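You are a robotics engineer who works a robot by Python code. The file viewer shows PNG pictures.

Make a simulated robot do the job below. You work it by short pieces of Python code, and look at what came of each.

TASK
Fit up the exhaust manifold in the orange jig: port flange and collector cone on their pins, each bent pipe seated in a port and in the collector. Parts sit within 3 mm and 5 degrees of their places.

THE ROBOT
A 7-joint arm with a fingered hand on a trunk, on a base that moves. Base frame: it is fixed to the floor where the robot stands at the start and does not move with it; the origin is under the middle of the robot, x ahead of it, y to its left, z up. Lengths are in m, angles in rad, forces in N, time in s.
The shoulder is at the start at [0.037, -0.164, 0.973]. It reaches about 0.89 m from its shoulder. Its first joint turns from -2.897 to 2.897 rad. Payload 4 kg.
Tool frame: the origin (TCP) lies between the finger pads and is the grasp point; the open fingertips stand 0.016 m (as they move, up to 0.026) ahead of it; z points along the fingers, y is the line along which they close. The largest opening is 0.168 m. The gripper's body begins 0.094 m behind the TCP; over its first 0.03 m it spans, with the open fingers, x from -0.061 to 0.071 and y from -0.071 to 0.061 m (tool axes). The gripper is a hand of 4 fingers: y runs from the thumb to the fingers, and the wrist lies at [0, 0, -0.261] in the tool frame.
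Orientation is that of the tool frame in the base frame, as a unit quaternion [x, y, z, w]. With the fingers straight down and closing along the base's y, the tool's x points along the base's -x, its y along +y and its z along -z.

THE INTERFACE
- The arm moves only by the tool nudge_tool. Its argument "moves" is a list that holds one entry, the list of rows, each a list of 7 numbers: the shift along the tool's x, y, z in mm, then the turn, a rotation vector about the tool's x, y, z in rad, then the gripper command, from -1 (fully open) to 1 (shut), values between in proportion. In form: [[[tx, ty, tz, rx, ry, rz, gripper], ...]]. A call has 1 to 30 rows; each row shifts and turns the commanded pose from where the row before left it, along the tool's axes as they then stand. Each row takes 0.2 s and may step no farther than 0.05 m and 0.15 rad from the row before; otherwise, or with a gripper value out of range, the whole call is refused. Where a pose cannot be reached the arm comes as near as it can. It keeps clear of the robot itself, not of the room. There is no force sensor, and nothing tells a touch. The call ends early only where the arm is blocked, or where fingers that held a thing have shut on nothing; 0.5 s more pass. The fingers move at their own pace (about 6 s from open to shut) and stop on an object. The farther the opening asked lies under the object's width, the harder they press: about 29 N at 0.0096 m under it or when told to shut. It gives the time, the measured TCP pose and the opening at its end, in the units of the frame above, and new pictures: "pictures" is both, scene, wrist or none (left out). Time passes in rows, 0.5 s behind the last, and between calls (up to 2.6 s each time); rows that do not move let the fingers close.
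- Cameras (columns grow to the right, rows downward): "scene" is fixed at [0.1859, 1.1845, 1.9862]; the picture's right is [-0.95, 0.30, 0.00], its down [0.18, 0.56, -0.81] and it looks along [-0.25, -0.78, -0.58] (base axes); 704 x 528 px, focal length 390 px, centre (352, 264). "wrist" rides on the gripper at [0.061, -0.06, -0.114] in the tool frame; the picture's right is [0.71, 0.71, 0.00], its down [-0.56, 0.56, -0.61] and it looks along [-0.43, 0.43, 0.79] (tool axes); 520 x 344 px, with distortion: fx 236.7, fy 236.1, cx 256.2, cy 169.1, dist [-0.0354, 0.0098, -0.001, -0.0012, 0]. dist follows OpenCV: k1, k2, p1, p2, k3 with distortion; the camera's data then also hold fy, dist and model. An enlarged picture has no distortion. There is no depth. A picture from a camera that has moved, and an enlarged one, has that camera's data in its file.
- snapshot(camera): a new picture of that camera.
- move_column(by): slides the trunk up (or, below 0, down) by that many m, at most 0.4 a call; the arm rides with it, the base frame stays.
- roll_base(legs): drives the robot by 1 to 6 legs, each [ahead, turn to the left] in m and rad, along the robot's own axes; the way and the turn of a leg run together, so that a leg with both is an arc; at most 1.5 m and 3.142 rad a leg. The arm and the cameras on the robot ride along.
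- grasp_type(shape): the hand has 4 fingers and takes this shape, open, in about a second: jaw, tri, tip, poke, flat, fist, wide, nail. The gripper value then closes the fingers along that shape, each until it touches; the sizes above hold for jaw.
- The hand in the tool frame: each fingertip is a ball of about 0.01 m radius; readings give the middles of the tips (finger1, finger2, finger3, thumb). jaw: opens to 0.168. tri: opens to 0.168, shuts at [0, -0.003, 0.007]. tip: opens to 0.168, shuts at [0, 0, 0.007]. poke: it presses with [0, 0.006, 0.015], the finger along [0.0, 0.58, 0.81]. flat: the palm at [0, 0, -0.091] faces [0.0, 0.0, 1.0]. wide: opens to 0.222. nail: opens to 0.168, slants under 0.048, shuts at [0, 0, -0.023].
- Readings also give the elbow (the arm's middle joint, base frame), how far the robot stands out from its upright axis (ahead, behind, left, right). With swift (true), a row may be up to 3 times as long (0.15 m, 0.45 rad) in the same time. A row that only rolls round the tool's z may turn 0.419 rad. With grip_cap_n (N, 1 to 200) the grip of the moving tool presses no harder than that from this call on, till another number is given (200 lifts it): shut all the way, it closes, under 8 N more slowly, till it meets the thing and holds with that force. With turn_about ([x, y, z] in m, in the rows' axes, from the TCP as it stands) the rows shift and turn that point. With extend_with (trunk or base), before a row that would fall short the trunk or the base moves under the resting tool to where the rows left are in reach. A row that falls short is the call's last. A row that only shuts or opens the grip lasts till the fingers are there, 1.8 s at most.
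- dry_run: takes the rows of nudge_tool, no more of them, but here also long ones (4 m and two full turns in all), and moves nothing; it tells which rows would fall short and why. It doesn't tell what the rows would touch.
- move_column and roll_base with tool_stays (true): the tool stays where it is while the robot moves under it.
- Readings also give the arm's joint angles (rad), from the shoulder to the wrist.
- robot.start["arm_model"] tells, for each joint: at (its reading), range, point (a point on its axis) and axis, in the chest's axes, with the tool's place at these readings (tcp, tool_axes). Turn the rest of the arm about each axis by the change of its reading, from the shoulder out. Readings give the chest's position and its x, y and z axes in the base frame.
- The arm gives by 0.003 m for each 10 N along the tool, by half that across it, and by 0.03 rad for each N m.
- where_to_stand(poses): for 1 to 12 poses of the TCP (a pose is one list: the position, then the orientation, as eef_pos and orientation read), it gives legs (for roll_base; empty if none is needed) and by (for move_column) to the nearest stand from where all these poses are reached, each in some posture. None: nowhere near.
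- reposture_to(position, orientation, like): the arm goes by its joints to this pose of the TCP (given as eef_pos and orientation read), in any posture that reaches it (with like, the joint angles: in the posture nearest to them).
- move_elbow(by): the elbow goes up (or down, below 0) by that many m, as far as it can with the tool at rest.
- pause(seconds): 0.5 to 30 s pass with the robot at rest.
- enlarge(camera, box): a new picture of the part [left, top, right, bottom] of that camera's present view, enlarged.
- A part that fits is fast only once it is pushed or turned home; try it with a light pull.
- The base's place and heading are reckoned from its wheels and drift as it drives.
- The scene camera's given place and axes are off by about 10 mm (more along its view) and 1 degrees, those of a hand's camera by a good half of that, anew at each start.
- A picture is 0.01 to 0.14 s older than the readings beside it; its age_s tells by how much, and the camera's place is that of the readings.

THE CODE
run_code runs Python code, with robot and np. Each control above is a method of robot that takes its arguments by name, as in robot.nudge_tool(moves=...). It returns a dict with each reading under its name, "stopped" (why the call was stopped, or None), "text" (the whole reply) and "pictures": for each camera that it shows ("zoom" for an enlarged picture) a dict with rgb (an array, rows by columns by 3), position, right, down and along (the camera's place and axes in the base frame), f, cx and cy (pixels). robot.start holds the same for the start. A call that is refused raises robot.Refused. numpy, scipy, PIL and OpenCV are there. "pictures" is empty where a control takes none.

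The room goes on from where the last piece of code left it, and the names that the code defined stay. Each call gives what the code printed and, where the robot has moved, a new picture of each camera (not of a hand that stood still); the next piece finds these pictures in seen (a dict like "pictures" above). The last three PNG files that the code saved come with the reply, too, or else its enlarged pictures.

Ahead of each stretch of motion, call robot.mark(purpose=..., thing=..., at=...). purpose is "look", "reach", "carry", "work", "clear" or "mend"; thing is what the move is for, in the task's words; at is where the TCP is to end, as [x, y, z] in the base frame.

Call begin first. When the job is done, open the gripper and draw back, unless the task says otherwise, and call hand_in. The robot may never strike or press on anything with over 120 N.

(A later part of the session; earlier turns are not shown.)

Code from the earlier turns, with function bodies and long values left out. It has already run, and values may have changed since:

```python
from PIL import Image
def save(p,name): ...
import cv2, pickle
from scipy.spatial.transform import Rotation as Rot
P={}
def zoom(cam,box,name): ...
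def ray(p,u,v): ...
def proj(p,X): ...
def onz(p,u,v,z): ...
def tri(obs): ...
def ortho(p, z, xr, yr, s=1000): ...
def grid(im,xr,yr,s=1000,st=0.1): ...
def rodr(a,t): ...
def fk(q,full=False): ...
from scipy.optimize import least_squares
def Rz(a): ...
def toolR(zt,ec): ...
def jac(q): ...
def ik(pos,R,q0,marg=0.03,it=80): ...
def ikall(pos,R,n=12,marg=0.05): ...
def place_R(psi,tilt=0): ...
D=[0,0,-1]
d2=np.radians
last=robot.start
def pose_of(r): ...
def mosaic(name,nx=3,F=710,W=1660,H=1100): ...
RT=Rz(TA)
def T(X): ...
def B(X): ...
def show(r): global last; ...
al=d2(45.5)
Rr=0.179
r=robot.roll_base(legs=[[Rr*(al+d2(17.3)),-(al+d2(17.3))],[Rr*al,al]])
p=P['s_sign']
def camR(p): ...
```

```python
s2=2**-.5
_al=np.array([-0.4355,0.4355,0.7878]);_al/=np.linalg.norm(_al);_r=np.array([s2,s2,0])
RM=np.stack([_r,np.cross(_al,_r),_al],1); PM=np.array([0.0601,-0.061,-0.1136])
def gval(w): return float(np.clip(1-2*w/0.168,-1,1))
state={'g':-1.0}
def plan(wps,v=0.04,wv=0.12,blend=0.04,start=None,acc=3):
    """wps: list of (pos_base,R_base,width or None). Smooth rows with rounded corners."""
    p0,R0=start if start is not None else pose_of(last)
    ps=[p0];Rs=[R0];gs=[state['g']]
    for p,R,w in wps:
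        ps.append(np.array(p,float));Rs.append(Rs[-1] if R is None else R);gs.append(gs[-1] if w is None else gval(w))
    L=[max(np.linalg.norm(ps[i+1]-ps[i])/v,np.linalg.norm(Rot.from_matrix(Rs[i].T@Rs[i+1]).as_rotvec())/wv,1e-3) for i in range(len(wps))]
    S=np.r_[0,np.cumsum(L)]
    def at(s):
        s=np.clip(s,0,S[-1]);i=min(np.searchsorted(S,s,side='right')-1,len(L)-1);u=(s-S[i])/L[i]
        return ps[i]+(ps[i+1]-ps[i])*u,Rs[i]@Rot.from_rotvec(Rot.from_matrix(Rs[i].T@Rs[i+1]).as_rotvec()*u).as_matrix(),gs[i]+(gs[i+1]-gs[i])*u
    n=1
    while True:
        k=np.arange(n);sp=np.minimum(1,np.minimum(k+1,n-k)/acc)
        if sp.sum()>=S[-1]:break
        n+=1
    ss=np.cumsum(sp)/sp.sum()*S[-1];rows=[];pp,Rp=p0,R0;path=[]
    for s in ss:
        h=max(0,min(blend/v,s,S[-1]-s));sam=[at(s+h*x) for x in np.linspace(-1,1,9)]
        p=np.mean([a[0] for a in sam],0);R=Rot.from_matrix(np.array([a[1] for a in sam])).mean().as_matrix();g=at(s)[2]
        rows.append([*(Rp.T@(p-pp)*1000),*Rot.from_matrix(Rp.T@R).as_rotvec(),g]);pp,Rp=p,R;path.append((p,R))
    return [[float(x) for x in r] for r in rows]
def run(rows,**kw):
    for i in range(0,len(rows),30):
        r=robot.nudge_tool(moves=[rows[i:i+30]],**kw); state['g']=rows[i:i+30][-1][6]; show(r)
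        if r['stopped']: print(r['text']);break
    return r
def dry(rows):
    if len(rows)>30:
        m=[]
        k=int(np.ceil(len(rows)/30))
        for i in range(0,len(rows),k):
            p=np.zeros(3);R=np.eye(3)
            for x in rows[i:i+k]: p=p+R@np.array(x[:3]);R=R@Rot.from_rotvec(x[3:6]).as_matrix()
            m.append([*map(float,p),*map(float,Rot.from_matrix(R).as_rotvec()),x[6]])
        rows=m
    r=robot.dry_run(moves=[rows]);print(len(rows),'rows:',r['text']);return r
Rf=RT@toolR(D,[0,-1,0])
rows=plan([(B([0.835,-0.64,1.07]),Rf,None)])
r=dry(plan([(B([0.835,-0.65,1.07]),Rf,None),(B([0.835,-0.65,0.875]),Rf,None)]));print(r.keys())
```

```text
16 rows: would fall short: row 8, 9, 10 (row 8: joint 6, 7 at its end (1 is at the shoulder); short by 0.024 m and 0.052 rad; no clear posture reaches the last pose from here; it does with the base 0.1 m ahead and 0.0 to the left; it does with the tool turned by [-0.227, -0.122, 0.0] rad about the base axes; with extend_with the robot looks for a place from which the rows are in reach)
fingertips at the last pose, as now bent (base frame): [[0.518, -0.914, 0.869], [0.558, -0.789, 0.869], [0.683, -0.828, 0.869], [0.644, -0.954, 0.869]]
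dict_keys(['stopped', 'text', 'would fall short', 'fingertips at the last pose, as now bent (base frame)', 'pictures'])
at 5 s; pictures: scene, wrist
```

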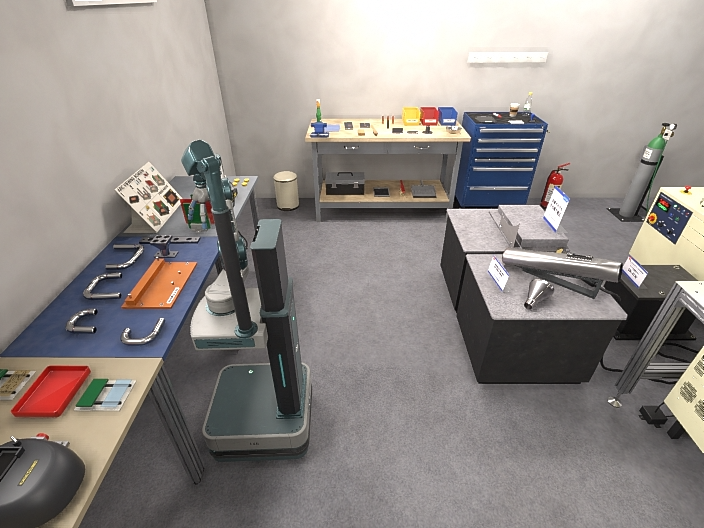

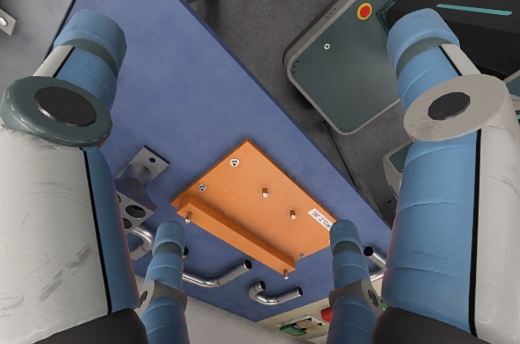

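```python
zoom('scene',[110,225,220,315],'s_jig')
obsA={ 'b1':[('s_jig',481,225),('m1',765,532)],'b2':[('s_jig',380,225),('m1',668,607)],'b3':[('s_jig',216,464),('m1',967,812),('m0',483,793)],
'cp1':[('s_jig',435,270),('m1',856,629)],'cp2':[('s_jig',395,333),('m1',941,695)],'fp1':[('s_jig',306,188),('m1',622,709)],'fp2':[('s_jig',143,406),('m1',921,881)],
'c1':[('s_jig',541,220),('m1',805,461)],'c2':[('s_jig',390,481),('m0',627,750)],'bar1':[('s_jig',345,199),('m1',630,641)],'bar2':[('s_jig',298,199),('m1',591,683)],'bar3':[('s_jig',169,443),('m1',948,853)],
'p3':[('s_pipes',381,178),('m1',806,839)],'p2a':[('s_pipes',238,275),('m1',846,904)],'p2b':[('s_pipes',233,382),('m1',963,921)],'tc':[('s0',162,358),('m0',868,876)],
'ch':[('s_fl',392,255),('m1',517,524)],'ct':[('s_fl',306,152),('m1',466,679)],'scr':[('s_sign',497,434),('m1',50,93)],'tb':[('m1',829,1017),('s0',-0.5,356)]}
del obsA['tb']
def pert(p,d):
    q=dict(p);R=Rot.from_rotvec(d[3:6]).as_matrix()
    for k in['right','down','along']:q[k]=R@p[k]
    q['position']=p['position']+d[:3];return q
ks=list(obsA);X0=np.array([tri([(P[a],u,v) for a,u,v in obsA[k]])[0] for k in ks])
def res(x):
    X=x[12:].reshape(-1,3);r=[x[:3]/0.015,x[3:6]/0.02,x[6:9]/[.006,.006,.001],x[9:12]/[.002,.002,.01]]
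    for k,Xk in zip(ks,X):
        for a,u,v in obsA[k]:
            p=pert(P[a],x[:6]) if a[0]=='s' else pert(P[a],x[6:12]) if a=='m0' else P[a]
            r.append((proj(p,Xk)[0]-[u,v])/1.5)
    return np.concatenate(r)
o=least_squares(res,np.r_[np.zeros(12),X0.ravel()]);print(o.cost,o.x[:12]);dS=o.x[:6]
for k,X in zip(ks,o.x[12:].reshape(-1,3)):print(k,T(X))
for z in[0.87,0.876,0.88]:print(T(onz(pert(P['s_fl'],dS),147,139,z)),T(onz(pert(P['s_fl'],dS),567,135,z)))
```

```text
8.71841082140541 [-0.0058  0.0001 -0.0028 -0.0166  0.0065  0.0119 -0.0036 -0.0015 -0.0001 -0.0002  0.0002 -0.0008]
b1 [ 0.657  -0.4131  0.8781]
b2 [ 0.7431 -0.4129  0.8772]
b3 [ 0.7414 -0.1017  0.8759]
cp1 [ 0.6618 -0.3302  0.8903]
cp2 [ 0.6613 -0.2456  0.8894]
fp1 [ 0.7882 -0.4002  0.9236]
fp2 [ 0.7863 -0.1128  0.9218]
c1 [ 0.6112 -0.4288  0.8724]
c2 [ 0.6089 -0.0898  0.8718]
bar1 [ 0.7675 -0.4192  0.8968]
bar2 [ 0.8077 -0.4157  0.9018]
bar3 [ 0.7673 -0.0978  0.8995]
p3 [ 0.8668 -0.1608  0.8756]
p2a [ 0.9171 -0.0518  0.8746]
p2b [0.8601 0.0566 0.8732]
tc [0.5391 0.1863 0.8593]
ch [ 0.7615 -0.5099  0.8708]
ct [ 0.784  -0.4892  0.9612]
scr [ 0.7169 -0.7511  0.8674]
[ 0.9867 -0.6536  0.87  ] [ 0.6988 -0.6628  0.87  ]
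[ 0.9804 -0.6437  0.876 ] [ 0.6941 -0.6528  0.876 ]
[ 0.9761 -0.6371  0.88  ] [ 0.6909 -0.6462  0.88  ]
at 5 s; pictures: s_jig.png
```

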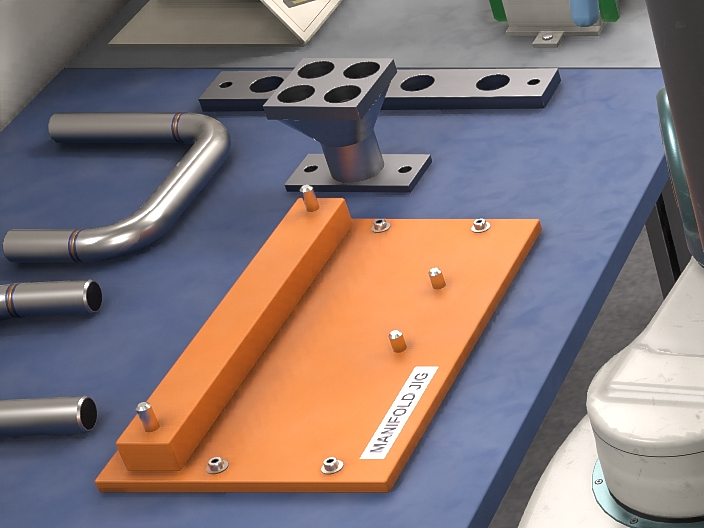

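```python
p=zoom('scene',[160,250,290,370],'s_gap')
def Tview(p):
    q=dict(p)
    for k in['position','right','down','along']:q[k]=RT.T@p[k]
    return q
xr=(0.15,0.7);yr=(-0.45,0.25)
im=grid(ortho(Tview(pert(p,dS)),0.86,xr,yr),xr,yr);Image.fromarray(im).save('o.png')
p=pert(P['s_rob2'],dS)
for z in[0.84,0.85,0.86,0.87]:print(onz(p,248,226,z),[onz(p,*uv,z)[:2] for uv in [(138,176),(122,250),(130,310),(168,402)]])
Rf=RT@toolR(D,[0,1,0])
r=dry(plan([(B([0.80,-0.61,1.05]),Rf,None),(B([0.837,-0.648,0.93]),Rf,None),(B([0.837,-0.648,0.879]),Rf,None)]))
```

```text
[ 0.0491 -0.0575  0.84  ] [array([ 0.1416, -0.1613]), array([ 0.1697, -0.0593]), array([0.172 , 0.0217]), array([0.1542, 0.1405])]
[ 0.0503 -0.0467  0.85  ] [array([ 0.142 , -0.1495]), array([ 0.1697, -0.0484]), array([0.1721, 0.0318]), array([0.1544, 0.1496])]
[ 0.0514 -0.0358  0.86  ] [array([ 0.1423, -0.1378]), array([ 0.1698, -0.0375]), array([0.1722, 0.042 ]), array([0.1546, 0.1588])]
[ 0.0526 -0.0249  0.87  ] [array([ 0.1426, -0.126 ]), array([ 0.1699, -0.0267]), array([0.1723, 0.0522]), array([0.1549, 0.1679])]
27 rows: would fall short: row 21, 24 (row 21: the arm can't take that pose from this posture; short by 0.015 m and 0.087 rad; no clear posture reaches the last pose from here; it does with the base 0.1 m ahead and 0.0 to the left; it does with the tool turned by [-0.087, -0.244, 0.0] rad about the base axes; with extend_with the robot looks for a place from which the rows are in reach)
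fingertips at the last pose, as now bent (base frame): [[0.686, -0.827, 0.874], [0.646, -0.952, 0.873], [0.521, -0.912, 0.873], [0.56, -0.787, 0.874]]
at 5 s; pictures: scene, wrist, s_gap.png, o.png
```

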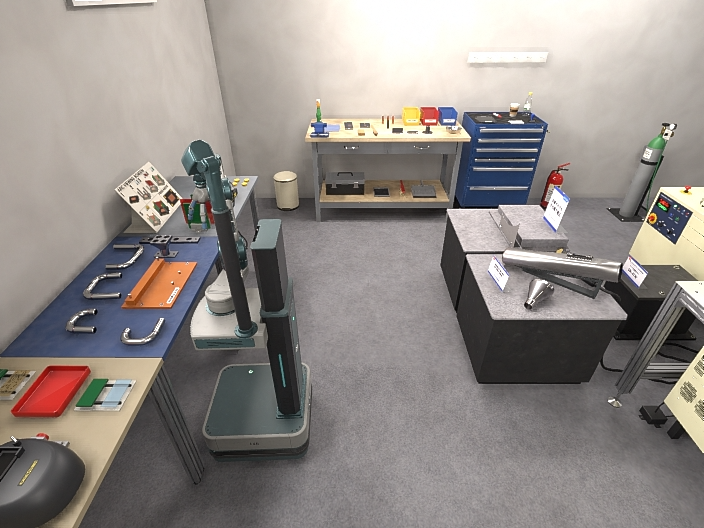

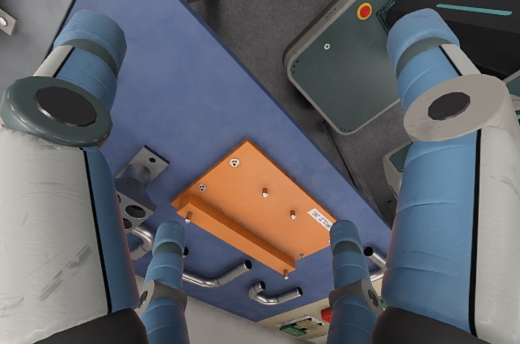

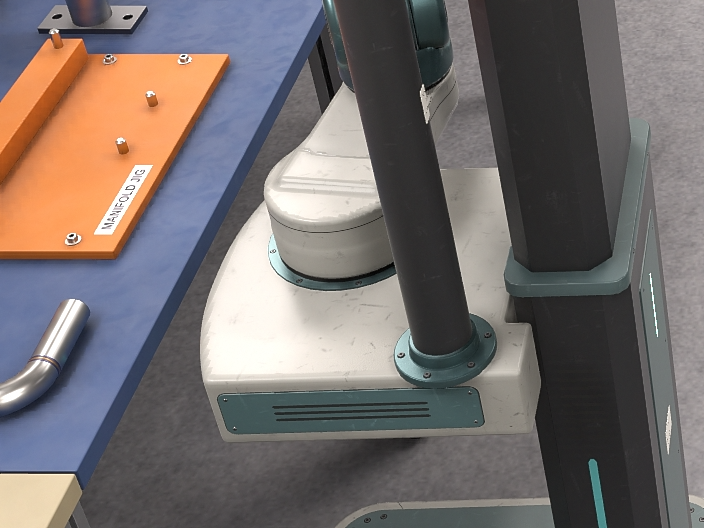

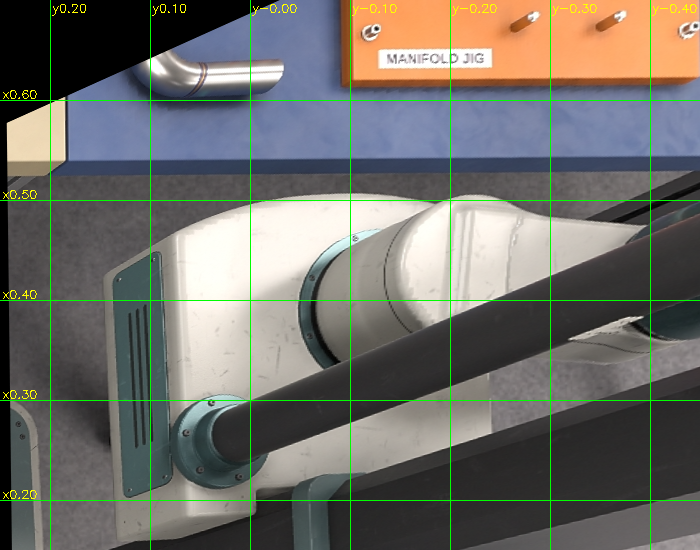

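```python
import io,contextlib
for d in [0.69,0.70,0.71]:
    u=np.array([0.458,-0.558]);u/=np.linalg.norm(u);c=np.array([0.379,-0.09])+u*d
    print(d);r=dry(plan([(B([*(c-0.05*u),1.04]),Rf,None),(B([*c,0.93]),Rf,None),(B([*c,0.879]),Rf,None)]))
r=robot.where_to_stand(poses=[[*B([0.837,-0.648,0.879]),*Rot.from_matrix(Rf).as_quat()],[*B([0.837,-0.648,0.98]),*Rot.from_matrix(Rf).as_quat()]]);print(r['text'])
p=Tview(pert(P['s_all'],dS));xr=(0.5,1.15);yr=(-0.72,0.22)
im=grid(ortho(p,0.875,xr,yr,1400),xr,yr,1400);Image.fromarray(im).save('o.png')
```

```text
0.69
27 rows: every row is in reach
fingertips at the last pose, as now bent (base frame): [[0.674, -0.797, 0.873], [0.635, -0.922, 0.873], [0.509, -0.883, 0.873], [0.549, -0.757, 0.873]]
0.7
27 rows: every row is in reach
fingertips at the last pose, as now bent (base frame): [[0.678, -0.806, 0.873], [0.638, -0.932, 0.873], [0.513, -0.892, 0.873], [0.552, -0.767, 0.873]]
0.71
27 rows: would fall short: row 24 (row 24: the arm can't take that pose from this posture; short by 0.01 m and 0.0 rad; another posture of the arm reaches the last pose; with extend_with the robot looks for a place from which the rows are in reach)
fingertips at the last pose, as now bent (base frame): [[0.681, -0.816, 0.873], [0.642, -0.941, 0.873], [0.516, -0.901, 0.873], [0.556, -0.776, 0.873]]
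legs: [[0.0, -1.571], [0.3, 0.0], [0.0, 1.571]]
by: 0.0
at 5 s; pictures: scene, wrist, o.png
```

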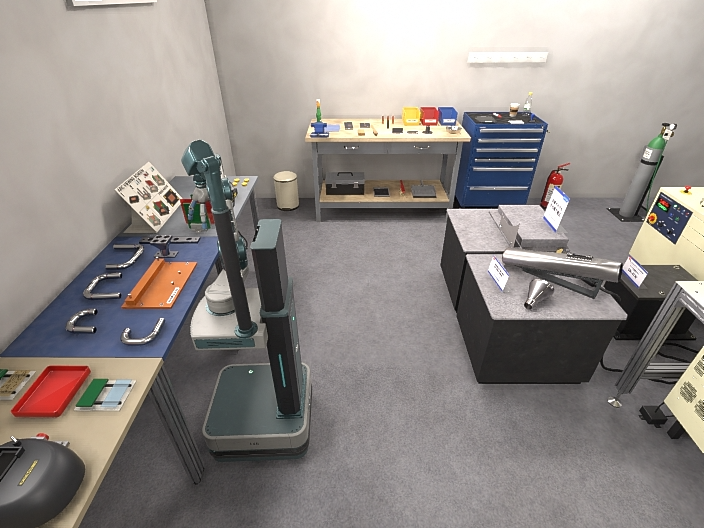

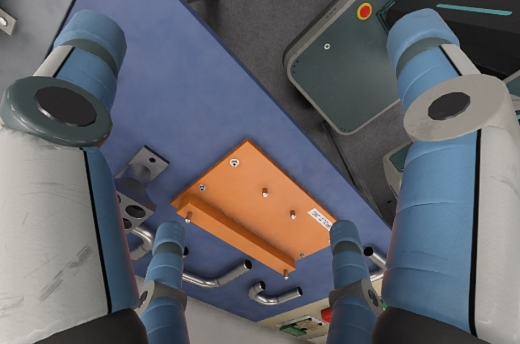

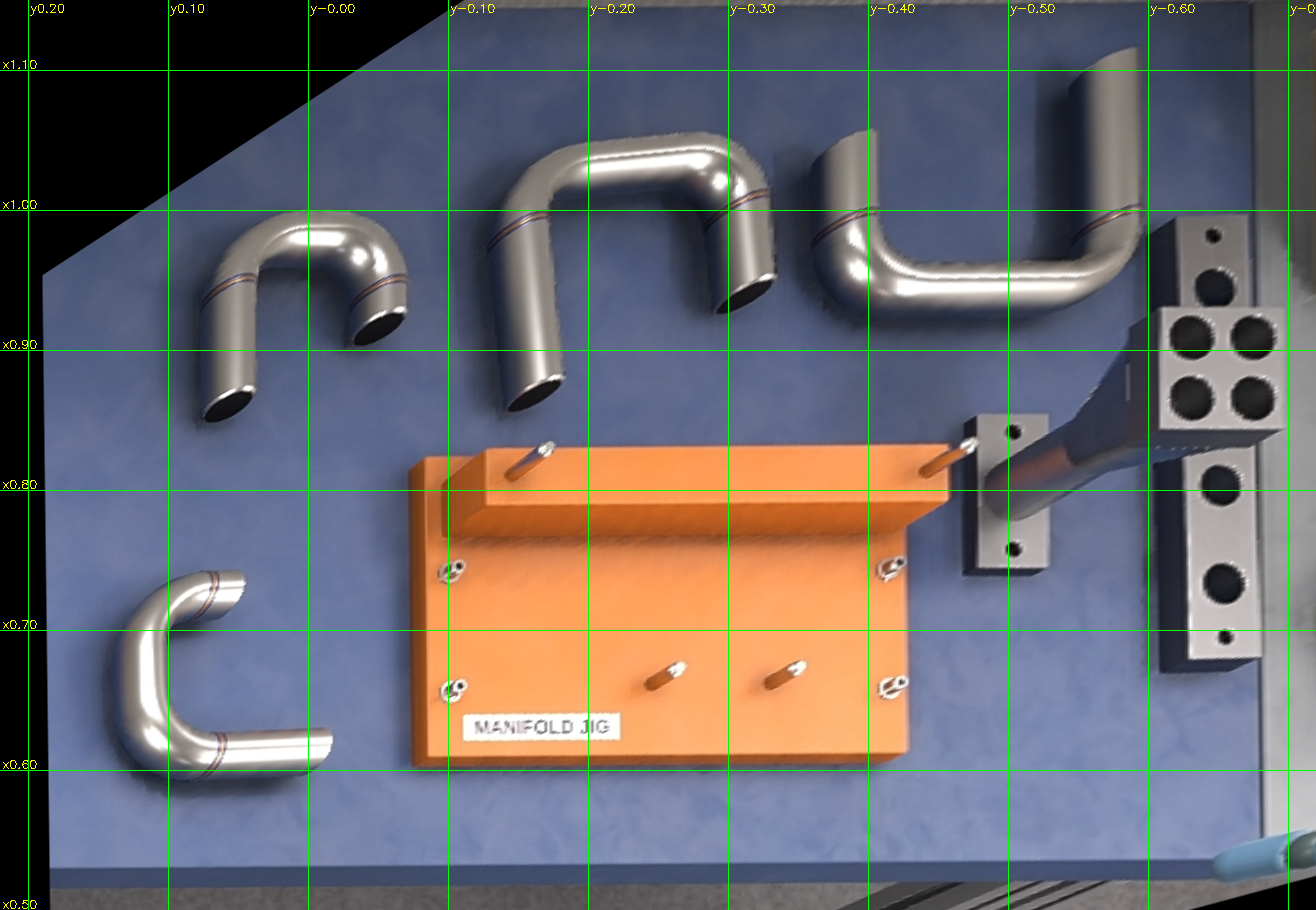

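```python
robot.mark(purpose='reach',thing='port flange',at=B([0.837,-0.648,0.879]).tolist())
r=robot.roll_base(legs=[[0.008,-0.39]],tool_stays=True);show(r)
r=robot.move_column(by=0.045,tool_stays=True);show(r)
def j1(): 
    return T(np.array(last['chest position'])+0.06*np.array(last['chest axes'][0]))
print(j1(),np.linalg.norm(j1()[:2]-[0.837,-0.648]))
r=dry(plan([(B([0.80,-0.61,1.05]),Rf,None),(B([0.837,-0.648,0.93]),Rf,None),(B([0.837,-0.648,0.879]),Rf,None)]))
```

```text
stopped stopped in leg 1: the robot was blocked (the scanner: something stands in the base's way); the commanded pose is now the measured one t 10.6 T [ 0.5258 -0.5009  1.0879] w 0.1679 q [1.566, -0.642, 0.042, 1.529, -1.21, 1.574, -1.552] base [0.2797, -0.1883, -0.526] chest [0.2773, -0.1866, 1.0527]
stopped None t 12.3 T [ 0.5256 -0.5004  1.088 ] w 0.1679 q [2.135, -1.351, 0.483, 1.087, -1.468, 1.574, -1.152] base [0.2797, -0.1883, -0.526] chest [0.2789, -0.1873, 1.0982]
[ 0.3809 -0.1078  1.0982] 0.7069805878817914
27 rows: every row is in reach
fingertips at the last pose, as now bent (base frame): [[0.687, -0.826, 0.873], [0.647, -0.952, 0.873], [0.522, -0.913, 0.873], [0.561, -0.787, 0.873]]
at 12 s; pictures: scene, wrist
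```

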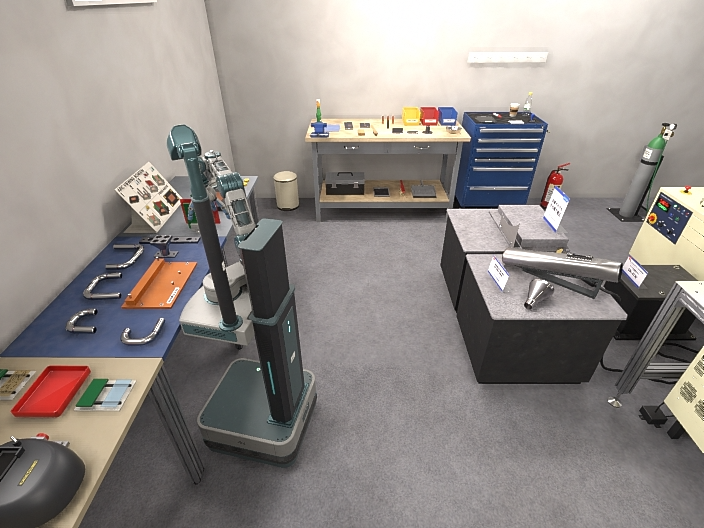

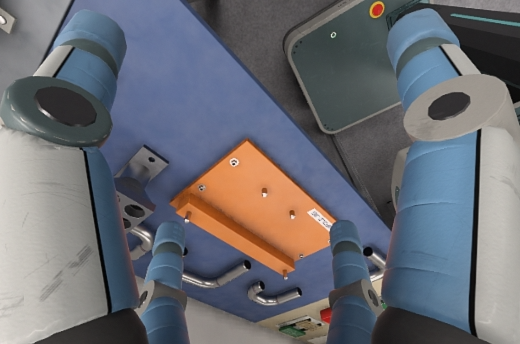

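```python
q=mosaic('m2')
import os
os.remove('m2.png')
rows=plan([(B([0.815,-0.615,1.04]),Rf,None)],wv=0.14)
r=dry(rows)
if 'every row' in r['text']:
    r=run(rows); q=mosaic('m3')
```

```text
20 rows: every row is in reach
fingertips at the last pose, as now bent (base frame): [[0.676, -0.789, 1.034], [0.636, -0.914, 1.034], [0.511, -0.875, 1.034], [0.55, -0.749, 1.034]]
stopped None t 16.8 T [ 0.8149 -0.6149  1.04  ] w 0.1679 q [0.887, -0.319, 0.892, 0.571, -0.028, 1.677, 0.024] base [0.2797, -0.1883, -0.526] chest [0.2792, -0.1875, 1.098]
at 17 s; pictures: scene, wrist, m3.png
```

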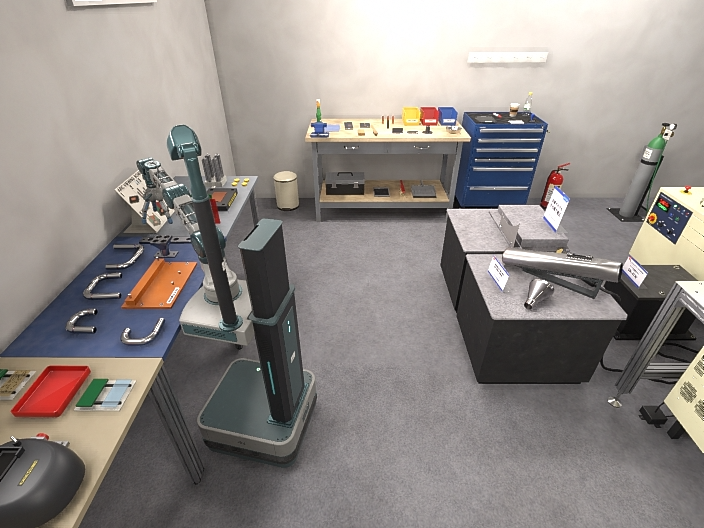

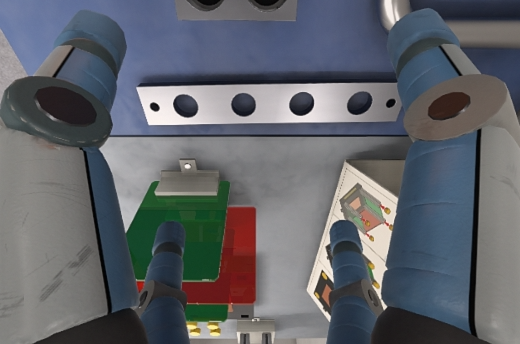

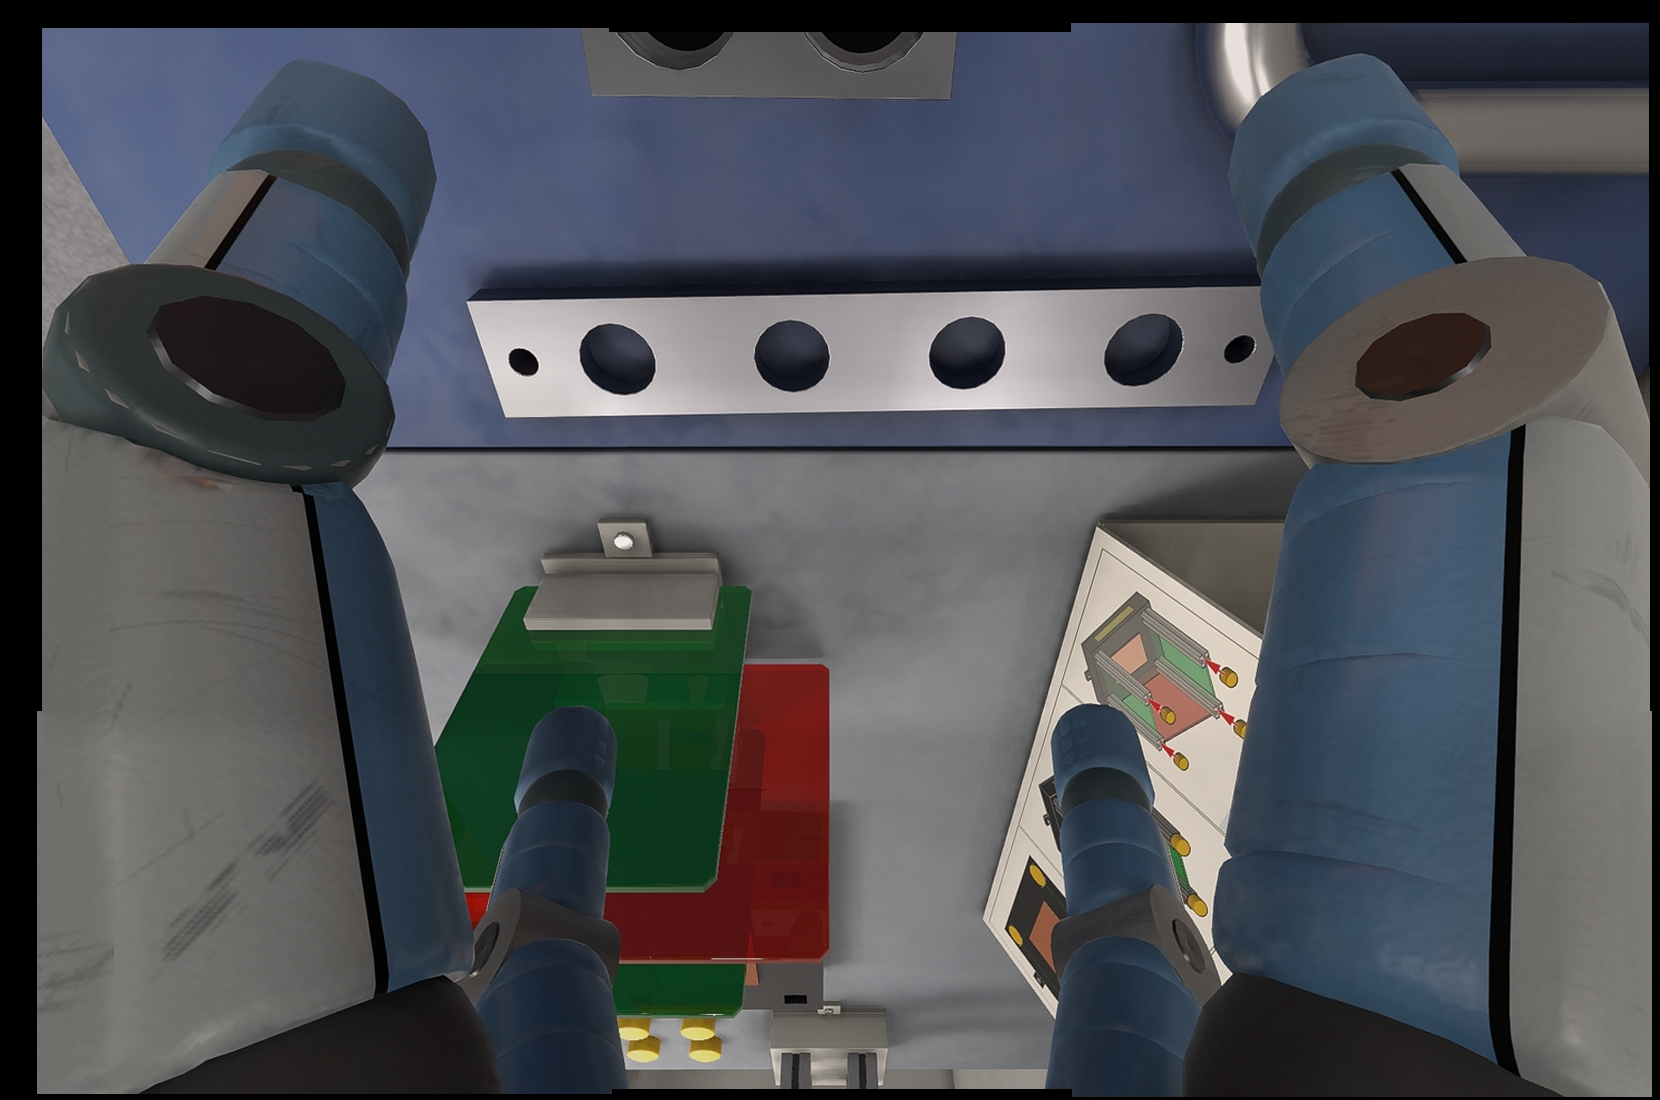

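```python
src=r'''
from scipy.ndimage import map_coordinates,gaussian_filter
def rv(v): return Rot.from_rotvec(v).as_matrix()
def seg(a,b,n):
    a=np.array(a,float);b=np.array(b,float);u=(np.arange(n)+.5)/n
    return ('e',a+np.outer(u,b-a),np.tile((b-a)/np.linalg.norm(b-a),(n,1)),0)
def circ(c,r,n=24,ax=None):
    a=np.arange(n)*2*np.pi/n;e1,e2=(np.array([1.,0,0]),np.array([0,1.,0])) if ax is None else ax
    return ('e',np.array(c)+r*(np.outer(np.cos(a),e1)+np.outer(np.sin(a),e2)),np.outer(-np.sin(a),e1)+np.outer(np.cos(a),e2),0)
def tube(a,b,r,n): s=seg(a,b,n);return ('t',s[1],s[2],r)
def boxe(lo,hi,n,bottom=False,vert=True):
    o=[];c=[(lo[0],lo[1]),(hi[0],lo[1]),(hi[0],hi[1]),(lo[0],hi[1])]
    for i in range(4):
        for z in([hi[2],lo[2]] if bottom else [hi[2]]):o.append(seg([*c[i],z],[*c[(i+1)%4],z],n[i%2]))
        if vert:o.append(seg([*c[i],lo[2]],[*c[i],hi[2]],n[2]))
    return o
def m_jig(v):
    x0,x1,hy,th=v['jplate'];bw,bl,bh=v['jbar'];fs,cx,cy,cs=v['jpins'];pr,h1,h2=v['pin']
    E=boxe([x0,-hy,0],[x1,hy,th],[12,16,1])+boxe([-bw,-bl,th],[bw,bl,bh],[4,16,3]);S=[('b',[x0,-hy,0],[x1,hy,th]),('b',[-bw,-bl,0],[bw,bl,bh])]
    for x,y,z0,z1 in[(0,-fs,bh,h1),(0,fs,bh,h1),(cx,cy-cs,th,h2),(cx,cy+cs,th,h2)]:
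        E.append(tube([x,y,z0+.002],[x,y,z1-.003],pr,8));S.append(('c',[x,y,z0],[x,y,z1-pr],pr))
    return E,S
def m_fl(v):
    w,l,h=v['fl'];hs,hr,pp,pr,po=v['flh']
    E=boxe([-w,-l,0],[w,l,h],[6,24,2])+[circ([0,s*hs,h],hr,20) for s in(-1,1)]+[circ([0,po+s*pp,h],pr) for s in(-1.5,-.5,.5,1.5)]
    return E,[('b',[-w,-l,0],[w,l,h])]
def m_co(v):
    w,l,h,hs,hr=v['cob'];a,H,th,s,r,nr=v['cot']
    E=boxe([-w,-l,0],[w,l,h],[6,12,1])+[circ([0,k*hs,h],hr,16) for k in(-1,1)]+boxe([-a,-a,H-th],[a,a,H],[10,10,2])+[circ([i*s,j*s,H],r) for i in(-1,1) for j in(-1,1)]
    return E,[('b',[-w,-l,0],[w,l,h]),('b',[-a,-a,H-th],[a,a,H]),('b',[-.032,-.032,H-th-.018],[.032,.032,H]),('b',[-.026,-.026,H-th-.036],[.026,.026,H]),('c',[0,0,0.0],[0,0,H-.04],nr)]
def pipe_line(span,L1,L2,rb,n=(10,8,8,8,5)):
    # x: short->long leg, y: d (legs point along +y), origin middle of the top run
    h=span/2;C=[];Tn=[]
    s=seg([h,L1,0],[h,rb,0],n[0]);C.append(s[1]);Tn.append(s[2])
    a=(np.arange(n[1])+.5)/n[1]*np.pi/2;C.append(np.stack([h-rb+rb*np.cos(a),rb-rb*np.sin(a),0*a],1));Tn.append(np.stack([-np.sin(a),-np.cos(a),0*a],1))
    s=seg([h-rb,0,0],[rb-h,0,0],n[2]);C.append(s[1]);Tn.append(s[2])
    a=(np.arange(n[3])+.5)/n[3]*np.pi/2;C.append(np.stack([rb-h-rb*np.sin(a),rb-rb*np.cos(a),0*a],1));Tn.append(np.stack([-np.cos(a),np.sin(a),0*a],1))
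    s=seg([-h,rb,0],[-h,L2,0],n[4]);C.append(s[1]);Tn.append(s[2])
    return np.vstack(C),np.vstack(Tn)
def m_pipe(k):
    def f(v):
        span,L1,L2=v[k];r,rb=v['tube'];C,Tn=pipe_line(span,L1,L2,rb,(20,12,12,12,8));ax=(np.array([1.,0,0]),np.array([0,0,1.]))
        return [('t',C,Tn,r),circ([span/2,L1,0],r,20,ax),circ([-span/2,L2,0],r,20,ax)],[('p',span,L1,L2,rb,r)]
    return f
MOD={'jig':m_jig,'fl':m_fl,'co':m_co,**{k:m_pipe(k) for k in['p1','p2','p3','p4']}}
def sdf(s,X):
    if s[0]=='b':
        lo=np.array(s[1]);hi=np.array(s[2]);q=np.abs(X-(lo+hi)/2)-(hi-lo)/2
        return np.linalg.norm(np.maximum(q,0),axis=-1)+np.minimum(q.max(-1),0)
    if s[0]=='c':
        a=np.array(s[1]);b=np.array(s[2])-a;u=np.clip((X-a)@b/(b@b+1e-12),0,1);return np.linalg.norm(X-a-u[...,None]*b,axis=-1)-s[3]
    _,span,L1,L2,rb,r=s;qx=np.abs(X[...,0])-(span/2-rb);qy=rb-X[...,1]
    d=np.hypot(np.maximum(qx,0),np.maximum(qy,0))+np.minimum(np.maximum(qx,qy),0)-rb
    return np.maximum(np.hypot(d,X[...,2])-r,X[...,1]-np.where(X[...,0]>0,L1,L2))
def finger_solids(tips,m=0.003):
    S=[]
    for t in tips:
        t=np.array(t);rr=np.hypot(t[0],t[1]);u=np.array([t[0],t[1],0])/rr;b=np.array(FB[:2]);e=np.array([rr,t[2]]);d=np.linalg.norm(e-b);l1,l2=FB[2:]
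        a=(l1*l1-l2*l2+d*d)/2/d;h=np.sqrt(max(l1*l1-a*a,0));w=(e-b)/d;k=b+a*w+h*np.array([w[1],-w[0]])
        f=lambda x:u*x[0]+np.array([0,0,x[1]])
        S+=[('c',f(b),f(k),.0125+m),('c',f(k),t,.0105+m),('c',f(k),f(k),.015+m)]
    return S
def toolpose(v,k):
    p=P[k]
    if '_tp' not in p:
        R=camR(p)@RM.T;p['_tp']=(RT.T@(p['position']-R@PM),RT.T@R)
    x,R=p['_tp'];n=v.get('n_'+k,np.zeros(6));x=x+n[:3];R=rv(n[3:])@R
    s=v.get('st_'+V[k]['stand'],np.zeros(3));Rs=Rz(s[2]);c=np.array([.7,-.25,0])
    return Rs@(x-c)+c+[s[0],s[1],0],Rs@R
def cam(v,k):
    p=P[k]
    if k[0]=='s':
        d=v['scene'];Rc=RT.T@rv(d[3:])@camR(p);o=RT.T@(p['position']+d[:3]);f=p['f']*(1+v['fs'][0])
    else:
        x,R=toolpose(v,k);d=v['mount'];Rc=R@rv(d[3:])@RM;o=x+R@(PM+d[:3]);f=p['f']*(1+v['fs'][1])
    return dict(position=o,right=Rc[:,0],down=Rc[:,1],along=Rc[:,2],f=f,cx=p['cx'],cy=p['cy'],rgb=p['rgb'])
def opose(v,key,k=None):
    a=v[key]
    if key.startswith('h_'):
        x,R=toolpose(v,V[k].get('hand',k));return x+R@a[:3],R@HB[key]@rv(a[3:])
    if len(a)==3: return np.array([a[0],a[1],v['z0'][0]+(v['tube'][0] if key[0]=='p' else 0)]),Rz(a[2])
    return a[:3],rv(a[3:])@HB.get(key,np.eye(3))
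def samples(v,k,solids=False):
    c=cam(v,k);Xs=[];Ts=[];S=[];ids=[]
    for i,(m,key) in enumerate(V[k]['objs']):
        E,So=MOD[m](v);x,R=opose(v,key,k);S.append((x,R,So))
        for ty,X,Tn,r in E:
            X=X@R.T+x;Tn=Tn@R.T
            if ty=='t':
                w=c['position']-X;w=w-Tn*(w*Tn).sum(1)[:,None];d=np.linalg.norm(w,axis=1)[:,None];w/=d;b=np.cross(Tn,w);cs=np.minimum(r/d,1);sn=np.sqrt(1-cs*cs)
                X=np.vstack([X+r*(cs*w+sn*b),X+r*(cs*w-sn*b)]);Tn=np.vstack([Tn,Tn])
            Xs.append(X);Ts.append(Tn);ids+=[i]*len(X)
    X=np.vstack(Xs)
    return (c,X,np.vstack(Ts),S,np.array(ids)) if solids else proj(c,X)
def match(v,k,w=6,thr=3):
    c,X,Tn,S,ids=samples(v,k,True);uv=proj(c,X);t=proj(c,X+1e-4*Tn)-uv;t/=np.linalg.norm(t,axis=1)[:,None]+1e-12;nn=np.stack([-t[:,1],t[:,0]],1)
    H,W=c['rgb'].shape[:2];mg=(6,6,6,6) if k[0]=='s' else (52,42,20,22)
    ok=((X-c['position'])@c['along']>.03)&(uv[:,0]>mg[0])&(uv[:,1]>mg[1])&(uv[:,0]<W-mg[2])&(uv[:,1]<H-mg[3])
    hk=V[k].get('hand',k)
    if hk[0]!='s': x,R=toolpose(v,hk);S.append((x,R,finger_solids(P[hk]['read']['fingertips'])+([('c',[0,0,-.13],[0,0,-.3],.06)] if k[0]=='s' else [])))
    S.append((np.zeros(3),np.eye(3),[('b',[0,-2,0],[2,2,v['z0'][0]-.001])]))
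    for b in V[k].get('mask',[]): ok&=~((uv[:,0]>b[0])&(uv[:,0]<b[2])&(uv[:,1]>b[1])&(uv[:,1]<b[3]))
    I=np.where(ok)[0];d=c['position']-X[I];L=np.linalg.norm(d,axis=1);d/=L[:,None];s=np.r_[np.arange(.001,.02,.001),np.arange(.02,.5,.003)]
    Q=X[I][:,None]+d[:,None]*np.minimum(s[None],L[:,None]-.01)[...,None];m=np.ones(len(I))
    for x,R,So in S:
        Ql=(Q-x)@R
        for so in So:m=np.minimum(m,sdf(so,Ql).min(1))
    I=I[m>-.0004]
    if '_g' not in P[k]:P[k]['_g']=gaussian_filter(np.sqrt(P[k]['rgb'].astype(np.float32)+10)*16,(0.8,0.8,0))
    g=P[k]['_g'];ss=np.arange(-w-1,w+1.01,.5);pr=0
    for a in(-1.5,0,1.5):
        q=uv[I][:,None]+nn[I][:,None]*ss[None,:,None]+a*t[I][:,None]
        pr=pr+np.stack([map_coordinates(g[...,ch],[q[...,1],q[...,0]],order=1) for ch in range(3)],-1)/3
    gr=np.linalg.norm(pr[:,2:]-pr[:,:-2],axis=-1);ss=ss[1:-1]
    pk=np.zeros_like(gr);pk[:,1:-1]=gr[:,1:-1]*((gr[:,1:-1]>=gr[:,2:])&(gr[:,1:-1]>=gr[:,:-2]))
    j=np.clip((pk*np.exp(-.5*(ss/(w*.8))**2)).argmax(1),1,len(ss)-2);a=np.arange(len(I));y0,y1,y2=gr[a,j-1],gr[a,j],gr[a,j+1]
    off=ss[j]+.5*np.clip(.5*(y0-y2)/(y0-2*y1+y2-1e-9),-1,1);good=pk[a,j]>thr
    V[k]['vis']=I;I=I[good];V[k]['m']=(I,uv[I]+nn[I]*off[good,None],nn[I]);V[k]['ids']=ids
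def vres(v,k):
    I,e,nn=V[k]['m'];r=((samples(v,k)[I]-e)*nn).sum(1)
    return r
def fit(views,free,ws=(8,4,3),extra=None,verbose=True):
    global PV
    free=[f for f in free];sz=np.cumsum([0]+[len(PV[f]) for f in free])
    def un(x):
        v=dict(PV)
        for i,f in enumerate(free):v[f]=x[sz[i]:sz[i+1]]
        return v
    def dep(f,k):
        if f.startswith('n_'):return f[2:] in(k,V[k].get('hand'))
        if f.startswith('st_'):return f[3:]==V[V[k].get('hand',k)].get('stand')
        if f=='scene':return k[0]=='s'
        if f=='mount':return k[0]!='s'
        if '@' in f or f.startswith('h_'):return f in[o[1] for o in V[k]['objs']]
        return True
    sg=np.concatenate([np.broadcast_to(PR[f][1],len(PV[f])) for f in free]);mu=np.concatenate([PR[f][0] for f in free])
    for w in ws:
        for k in views:
            if w and not V[k].get('frozen'):match(PV,k,w)
        x=np.concatenate([PV[f] for f in free]);r0=[vres(PV,k) for k in views];Js=[np.zeros((len(r),len(x))) for r in r0]
        if extra:e0=extra(PV);Je=np.zeros((len(e0),len(x)))
        for i,f in enumerate(free):
            for j in range(sz[i],sz[i+1]):
                y=x.copy();y[j]+=1e-5;vv=un(y)
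                for a,k in enumerate(views):
                    if dep(f,k):Js[a][:,j]=(vres(vv,k)-r0[a])/1e-5
                if extra:Je[:,j]=(extra(vv)-e0)/1e-5
        J=np.vstack(Js);r=np.concatenate(r0);dx=np.zeros(len(x))
        for it in range(15):
            sc=max(.7,(w or 0)*.8**it*.7);wt=1/(1+((r+J@dx)/sc)**2)**2/2.0**2
            Hs=J.T@(J*wt[:,None])+np.diag(1/sg**2);g=J.T@(wt*r)+(x-mu)/sg**2
            if extra:Hs=Hs+Je.T@Je;g=g+Je.T@e0
            dx=-np.linalg.solve(Hs,g)
        PV=un(x+dx)
    sd=np.sqrt(np.diag(np.linalg.inv(Hs)))
    if verbose:
        print({k:(len(V[k]['m'][0]),round(float(np.median(np.abs(vres(PV,k)))),2)) for k in views})
        for i,f in enumerate(free):
            if verbose is True or f in verbose:print(f,PV[f],'sd*1000',np.round(sd[sz[i]:sz[i+1]]*1000,1))
def par(k,val,sig): PV[k]=np.array(val,float);PR[k]=(np.array(val,float),np.array(sig,float))
def draw(k,name='d.png',box=None,sc=1,w=3):
    if not V[k].get('frozen'):match(PV,k,w)
    im=P[k]['rgb'];box=box or [0,0,im.shape[1],im.shape[0]]
    im=cv2.resize(np.ascontiguousarray(im[box[1]:box[3],box[0]:box[2]]),None,fx=sc,fy=sc,interpolation=cv2.INTER_CUBIC);uv=samples(PV,k)
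    for u in uv[V[k]['vis']]:cv2.circle(im,tuple(int(round(a)) for a in(((u-box[:2])+.5)*sc-.5)*16),22,(0,255,0),-1,cv2.LINE_AA,4)
    Image.fromarray(im).save(name)
def addview(k,objs,stand=None,**kw):
    V[k]=dict(objs=list(objs),stand=stand,**kw)
    if k[0]!='s':par('n_'+k,np.zeros(6),[.0004]*3+[.0015]*3)
'''
open('mf.py','w').write(src);exec(src)
PV={};PR={};V={};HB={};FB=[0.043,-0.105,0.068,0.058]
par('scene',dS,[.02]*6);par('mount',np.zeros(6),[.005]*3+[.01]*3);par('fs',[0,0],[.003,.003]);par('z0',[0.862],.01)
par('jplate',[-.177,.035,.17,.010],.004);par('jbar',[.02,.16,.038],.004);par('jpins',[.1435,-.1256,-.031,.042],.003);par('pin',[.005,.061,.028],[.001,1e-5,1e-5])
par('fl',[.0235,.158,.016],.003);par('flh',[.1435,.0057,.07,.015,0],.002);par('cob',[.025,.055,.007,.042,.0057],.002);par('cot',[.04,.1,.014,.02,.015,.022],.003)
par('tube',[.0135,.04],[.002,.004]);par('p1',[.117,.125,.065],.01);par('p2',[.108,.12,.062],.01);par('p3',[.15,.162,.1],.01);par('p4',[.185,.162,.1],.01)
par('jig@',[.787,-.2565,.005],[.02,.02,.05]);par('fl@0',[.837,-.648,np.pi/2+.025],[.02,.02,.05]);par('co@0',[.803,-.51,np.pi/2],[.02,.02,.05])
par('p1@0',[.67,.118,np.pi],[.02,.02,.1]);par('p2@0',[.982,.003,np.pi/2],[.02,.02,.1]);par('p3@0',[1.034,-.226,np.pi/2+.07],[.02,.02,.1]);par('p4@0',[.943,-.477,-np.pi/2],[.02,.02,.1])
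par('st_0',[0,0,0],[.003,.003,.01])
O0=[('jig','jig@'),('fl','fl@0'),('co','co@0')];OP=[(k,k+'@0') for k in['p1','p2','p3','p4']]
addview('m1',O0,'0');addview('m2',O0,'A');addview('m3',O0,'A');addview('s_jig',O0);addview('s_fl',O0)
c=cam(PV,'m3')
print(onz(c,523,362,.878),onz(c,1240,349,.878),onz(c,592,96,.962),onz(c,952,99,.962))
draw('m3','d1.png',[400,0,1400,500]);draw('m2','d2.png',[380,430,1130,930],1.5);draw('s_jig','d3.png',sc=1.3)
```

```text
[ 0.691  -0.6472  0.878 ] [ 0.9806 -0.6407  0.878 ] [ 0.7616 -0.5473  0.962 ] [ 0.8434 -0.5476  0.962 ]
at 17 s; pictures: d1.png, d2.png, d3.png
```

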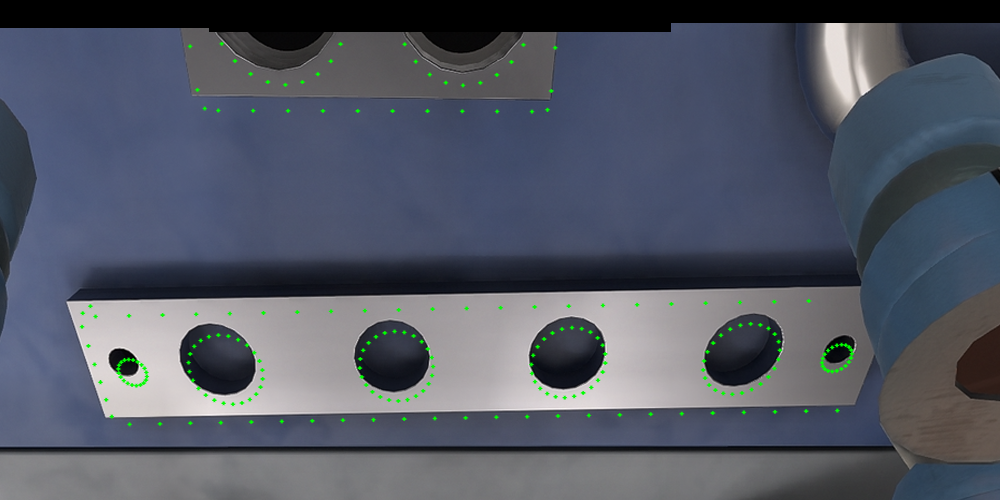

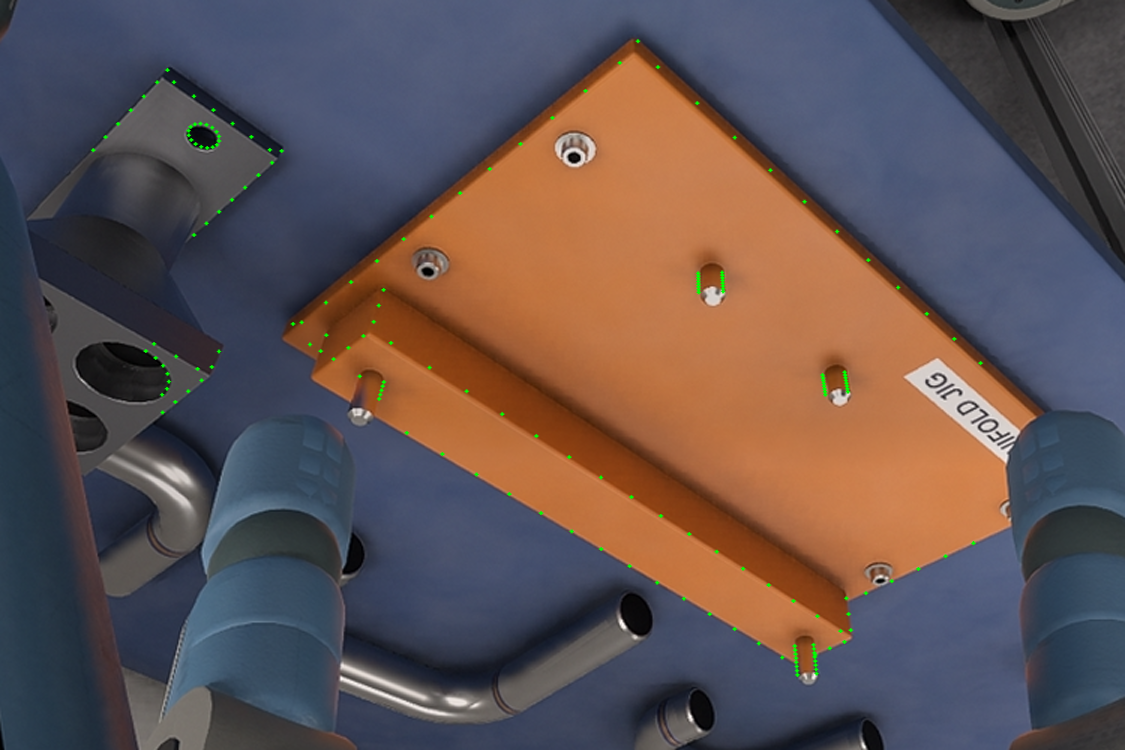

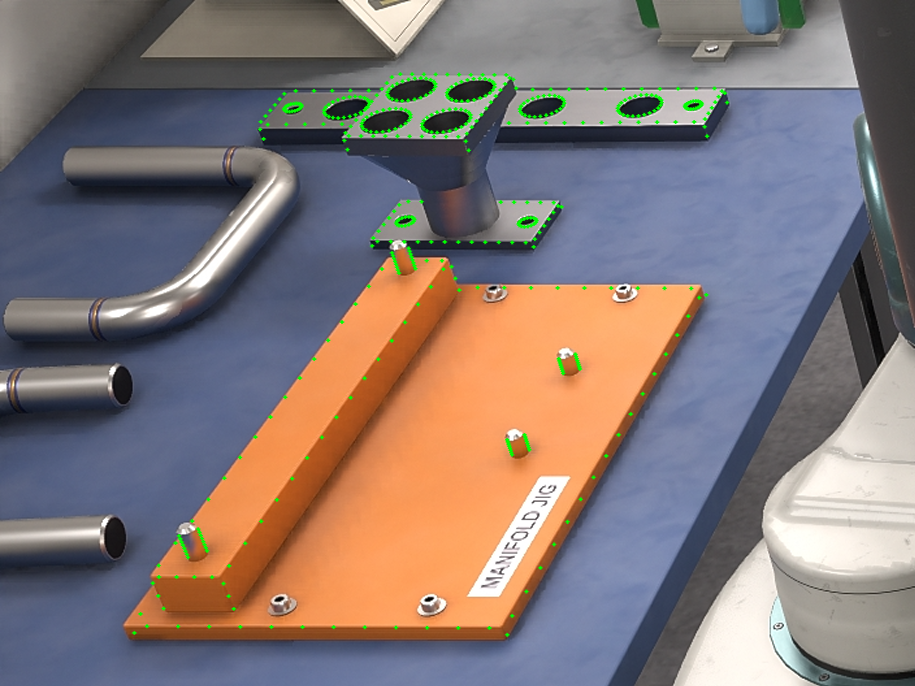

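```python
src=src.replace("[x1,hy,th],[12,16,1])","[x1,hy,th],[12,16,1],True)").replace("[w,l,h],[6,24,2])","[w,l,h],[6,24,2],True)").replace("[w,l,h],[6,12,1])","[w,l,h],[6,12,1],True)").replace("m=0.003","m=0.0")
exec(src)
PV['fl@0']=np.array([.836,-.6445,np.pi/2+.022]);PV['co@0'][1]=-.508
DIM=['jplate','jbar','jpins','pin','fl','flh','cob','cot']
fit(['m2','m3','s_jig','s_fl'],['scene','mount','fs','z0','jig@','fl@0','co@0','n_m2','n_m3']+DIM,ws=(8,6,4,3,2,2))
draw('m3','d1.png',[400,0,1400,500]);draw('m2','d2.png',[380,430,1130,930],1.5);draw('s_fl','d3.png',sc=1.3)
```

```text
{'m2': (265, 0.13), 'm3': (246, 0.2), 's_jig': (581, 0.22), 's_fl': (508, 0.22)}
scene [-0.0083  0.001  -0.0023 -0.0165  0.0016  0.0104] sd*1000 [12.6 10.7  7.1  1.6  1.5  6.4]
mount [-0.0001 -0.0001  0.001  -0.0069 -0.0049  0.0006] sd*1000 [1.3 1.4 4.4 2.1 2.5 6.4]
fs [-0.0001 -0.0004] sd*1000 [2.9 2.6]
z0 [0.8659] sd*1000 [4.6]
jig@ [ 0.7874 -0.2554  0.0044] sd*1000 [2.4 2.1 6.4]
fl@0 [ 0.8357 -0.6452  1.5915] sd*1000 [1.1 1.3 6.6]
co@0 [ 0.803  -0.5085  1.5645] sd*1000 [1.1 1.2 7. ]
n_m2 [ 0.     -0.      0.      0.0002 -0.0001  0.    ] sd*1000 [0.4 0.4 0.4 1.4 1.4 1.4]
n_m3 [ 0. -0. -0.  0. -0. -0.] sd*1000 [0.4 0.4 0.4 1.5 1.4 1.4]
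jplate [-0.1754  0.035   0.1705  0.0102] sd*1000 [1.  4.  1.  0.4]
jbar [0.0199 0.1602 0.0384] sd*1000 [0.2 1.  0.5]
jpins [ 0.1436 -0.1256 -0.0303  0.0422] sd*1000 [0.8 0.7 0.4 0.4]
pin [0.0049 0.061  0.028 ] sd*1000 [0.1 0.  0. ]
fl [0.0248 0.1585 0.014 ] sd*1000 [0.2 0.9 0.3]
flh [0.1437 0.0055 0.0703 0.015  0.    ] sd*1000 [0.8 0.2 0.4 0.1 0.2]
cob [0.025  0.0552 0.0075 0.0422 0.0053] sd*1000 [0.3 0.4 0.3 0.4 0.2]
cot [0.0401 0.098  0.014  0.0202 0.0147 0.022 ] sd*1000 [0.3 0.6 3.  0.2 0.1 3. ]
at 17 s; pictures: d1.png, d2.png, d3.png
```

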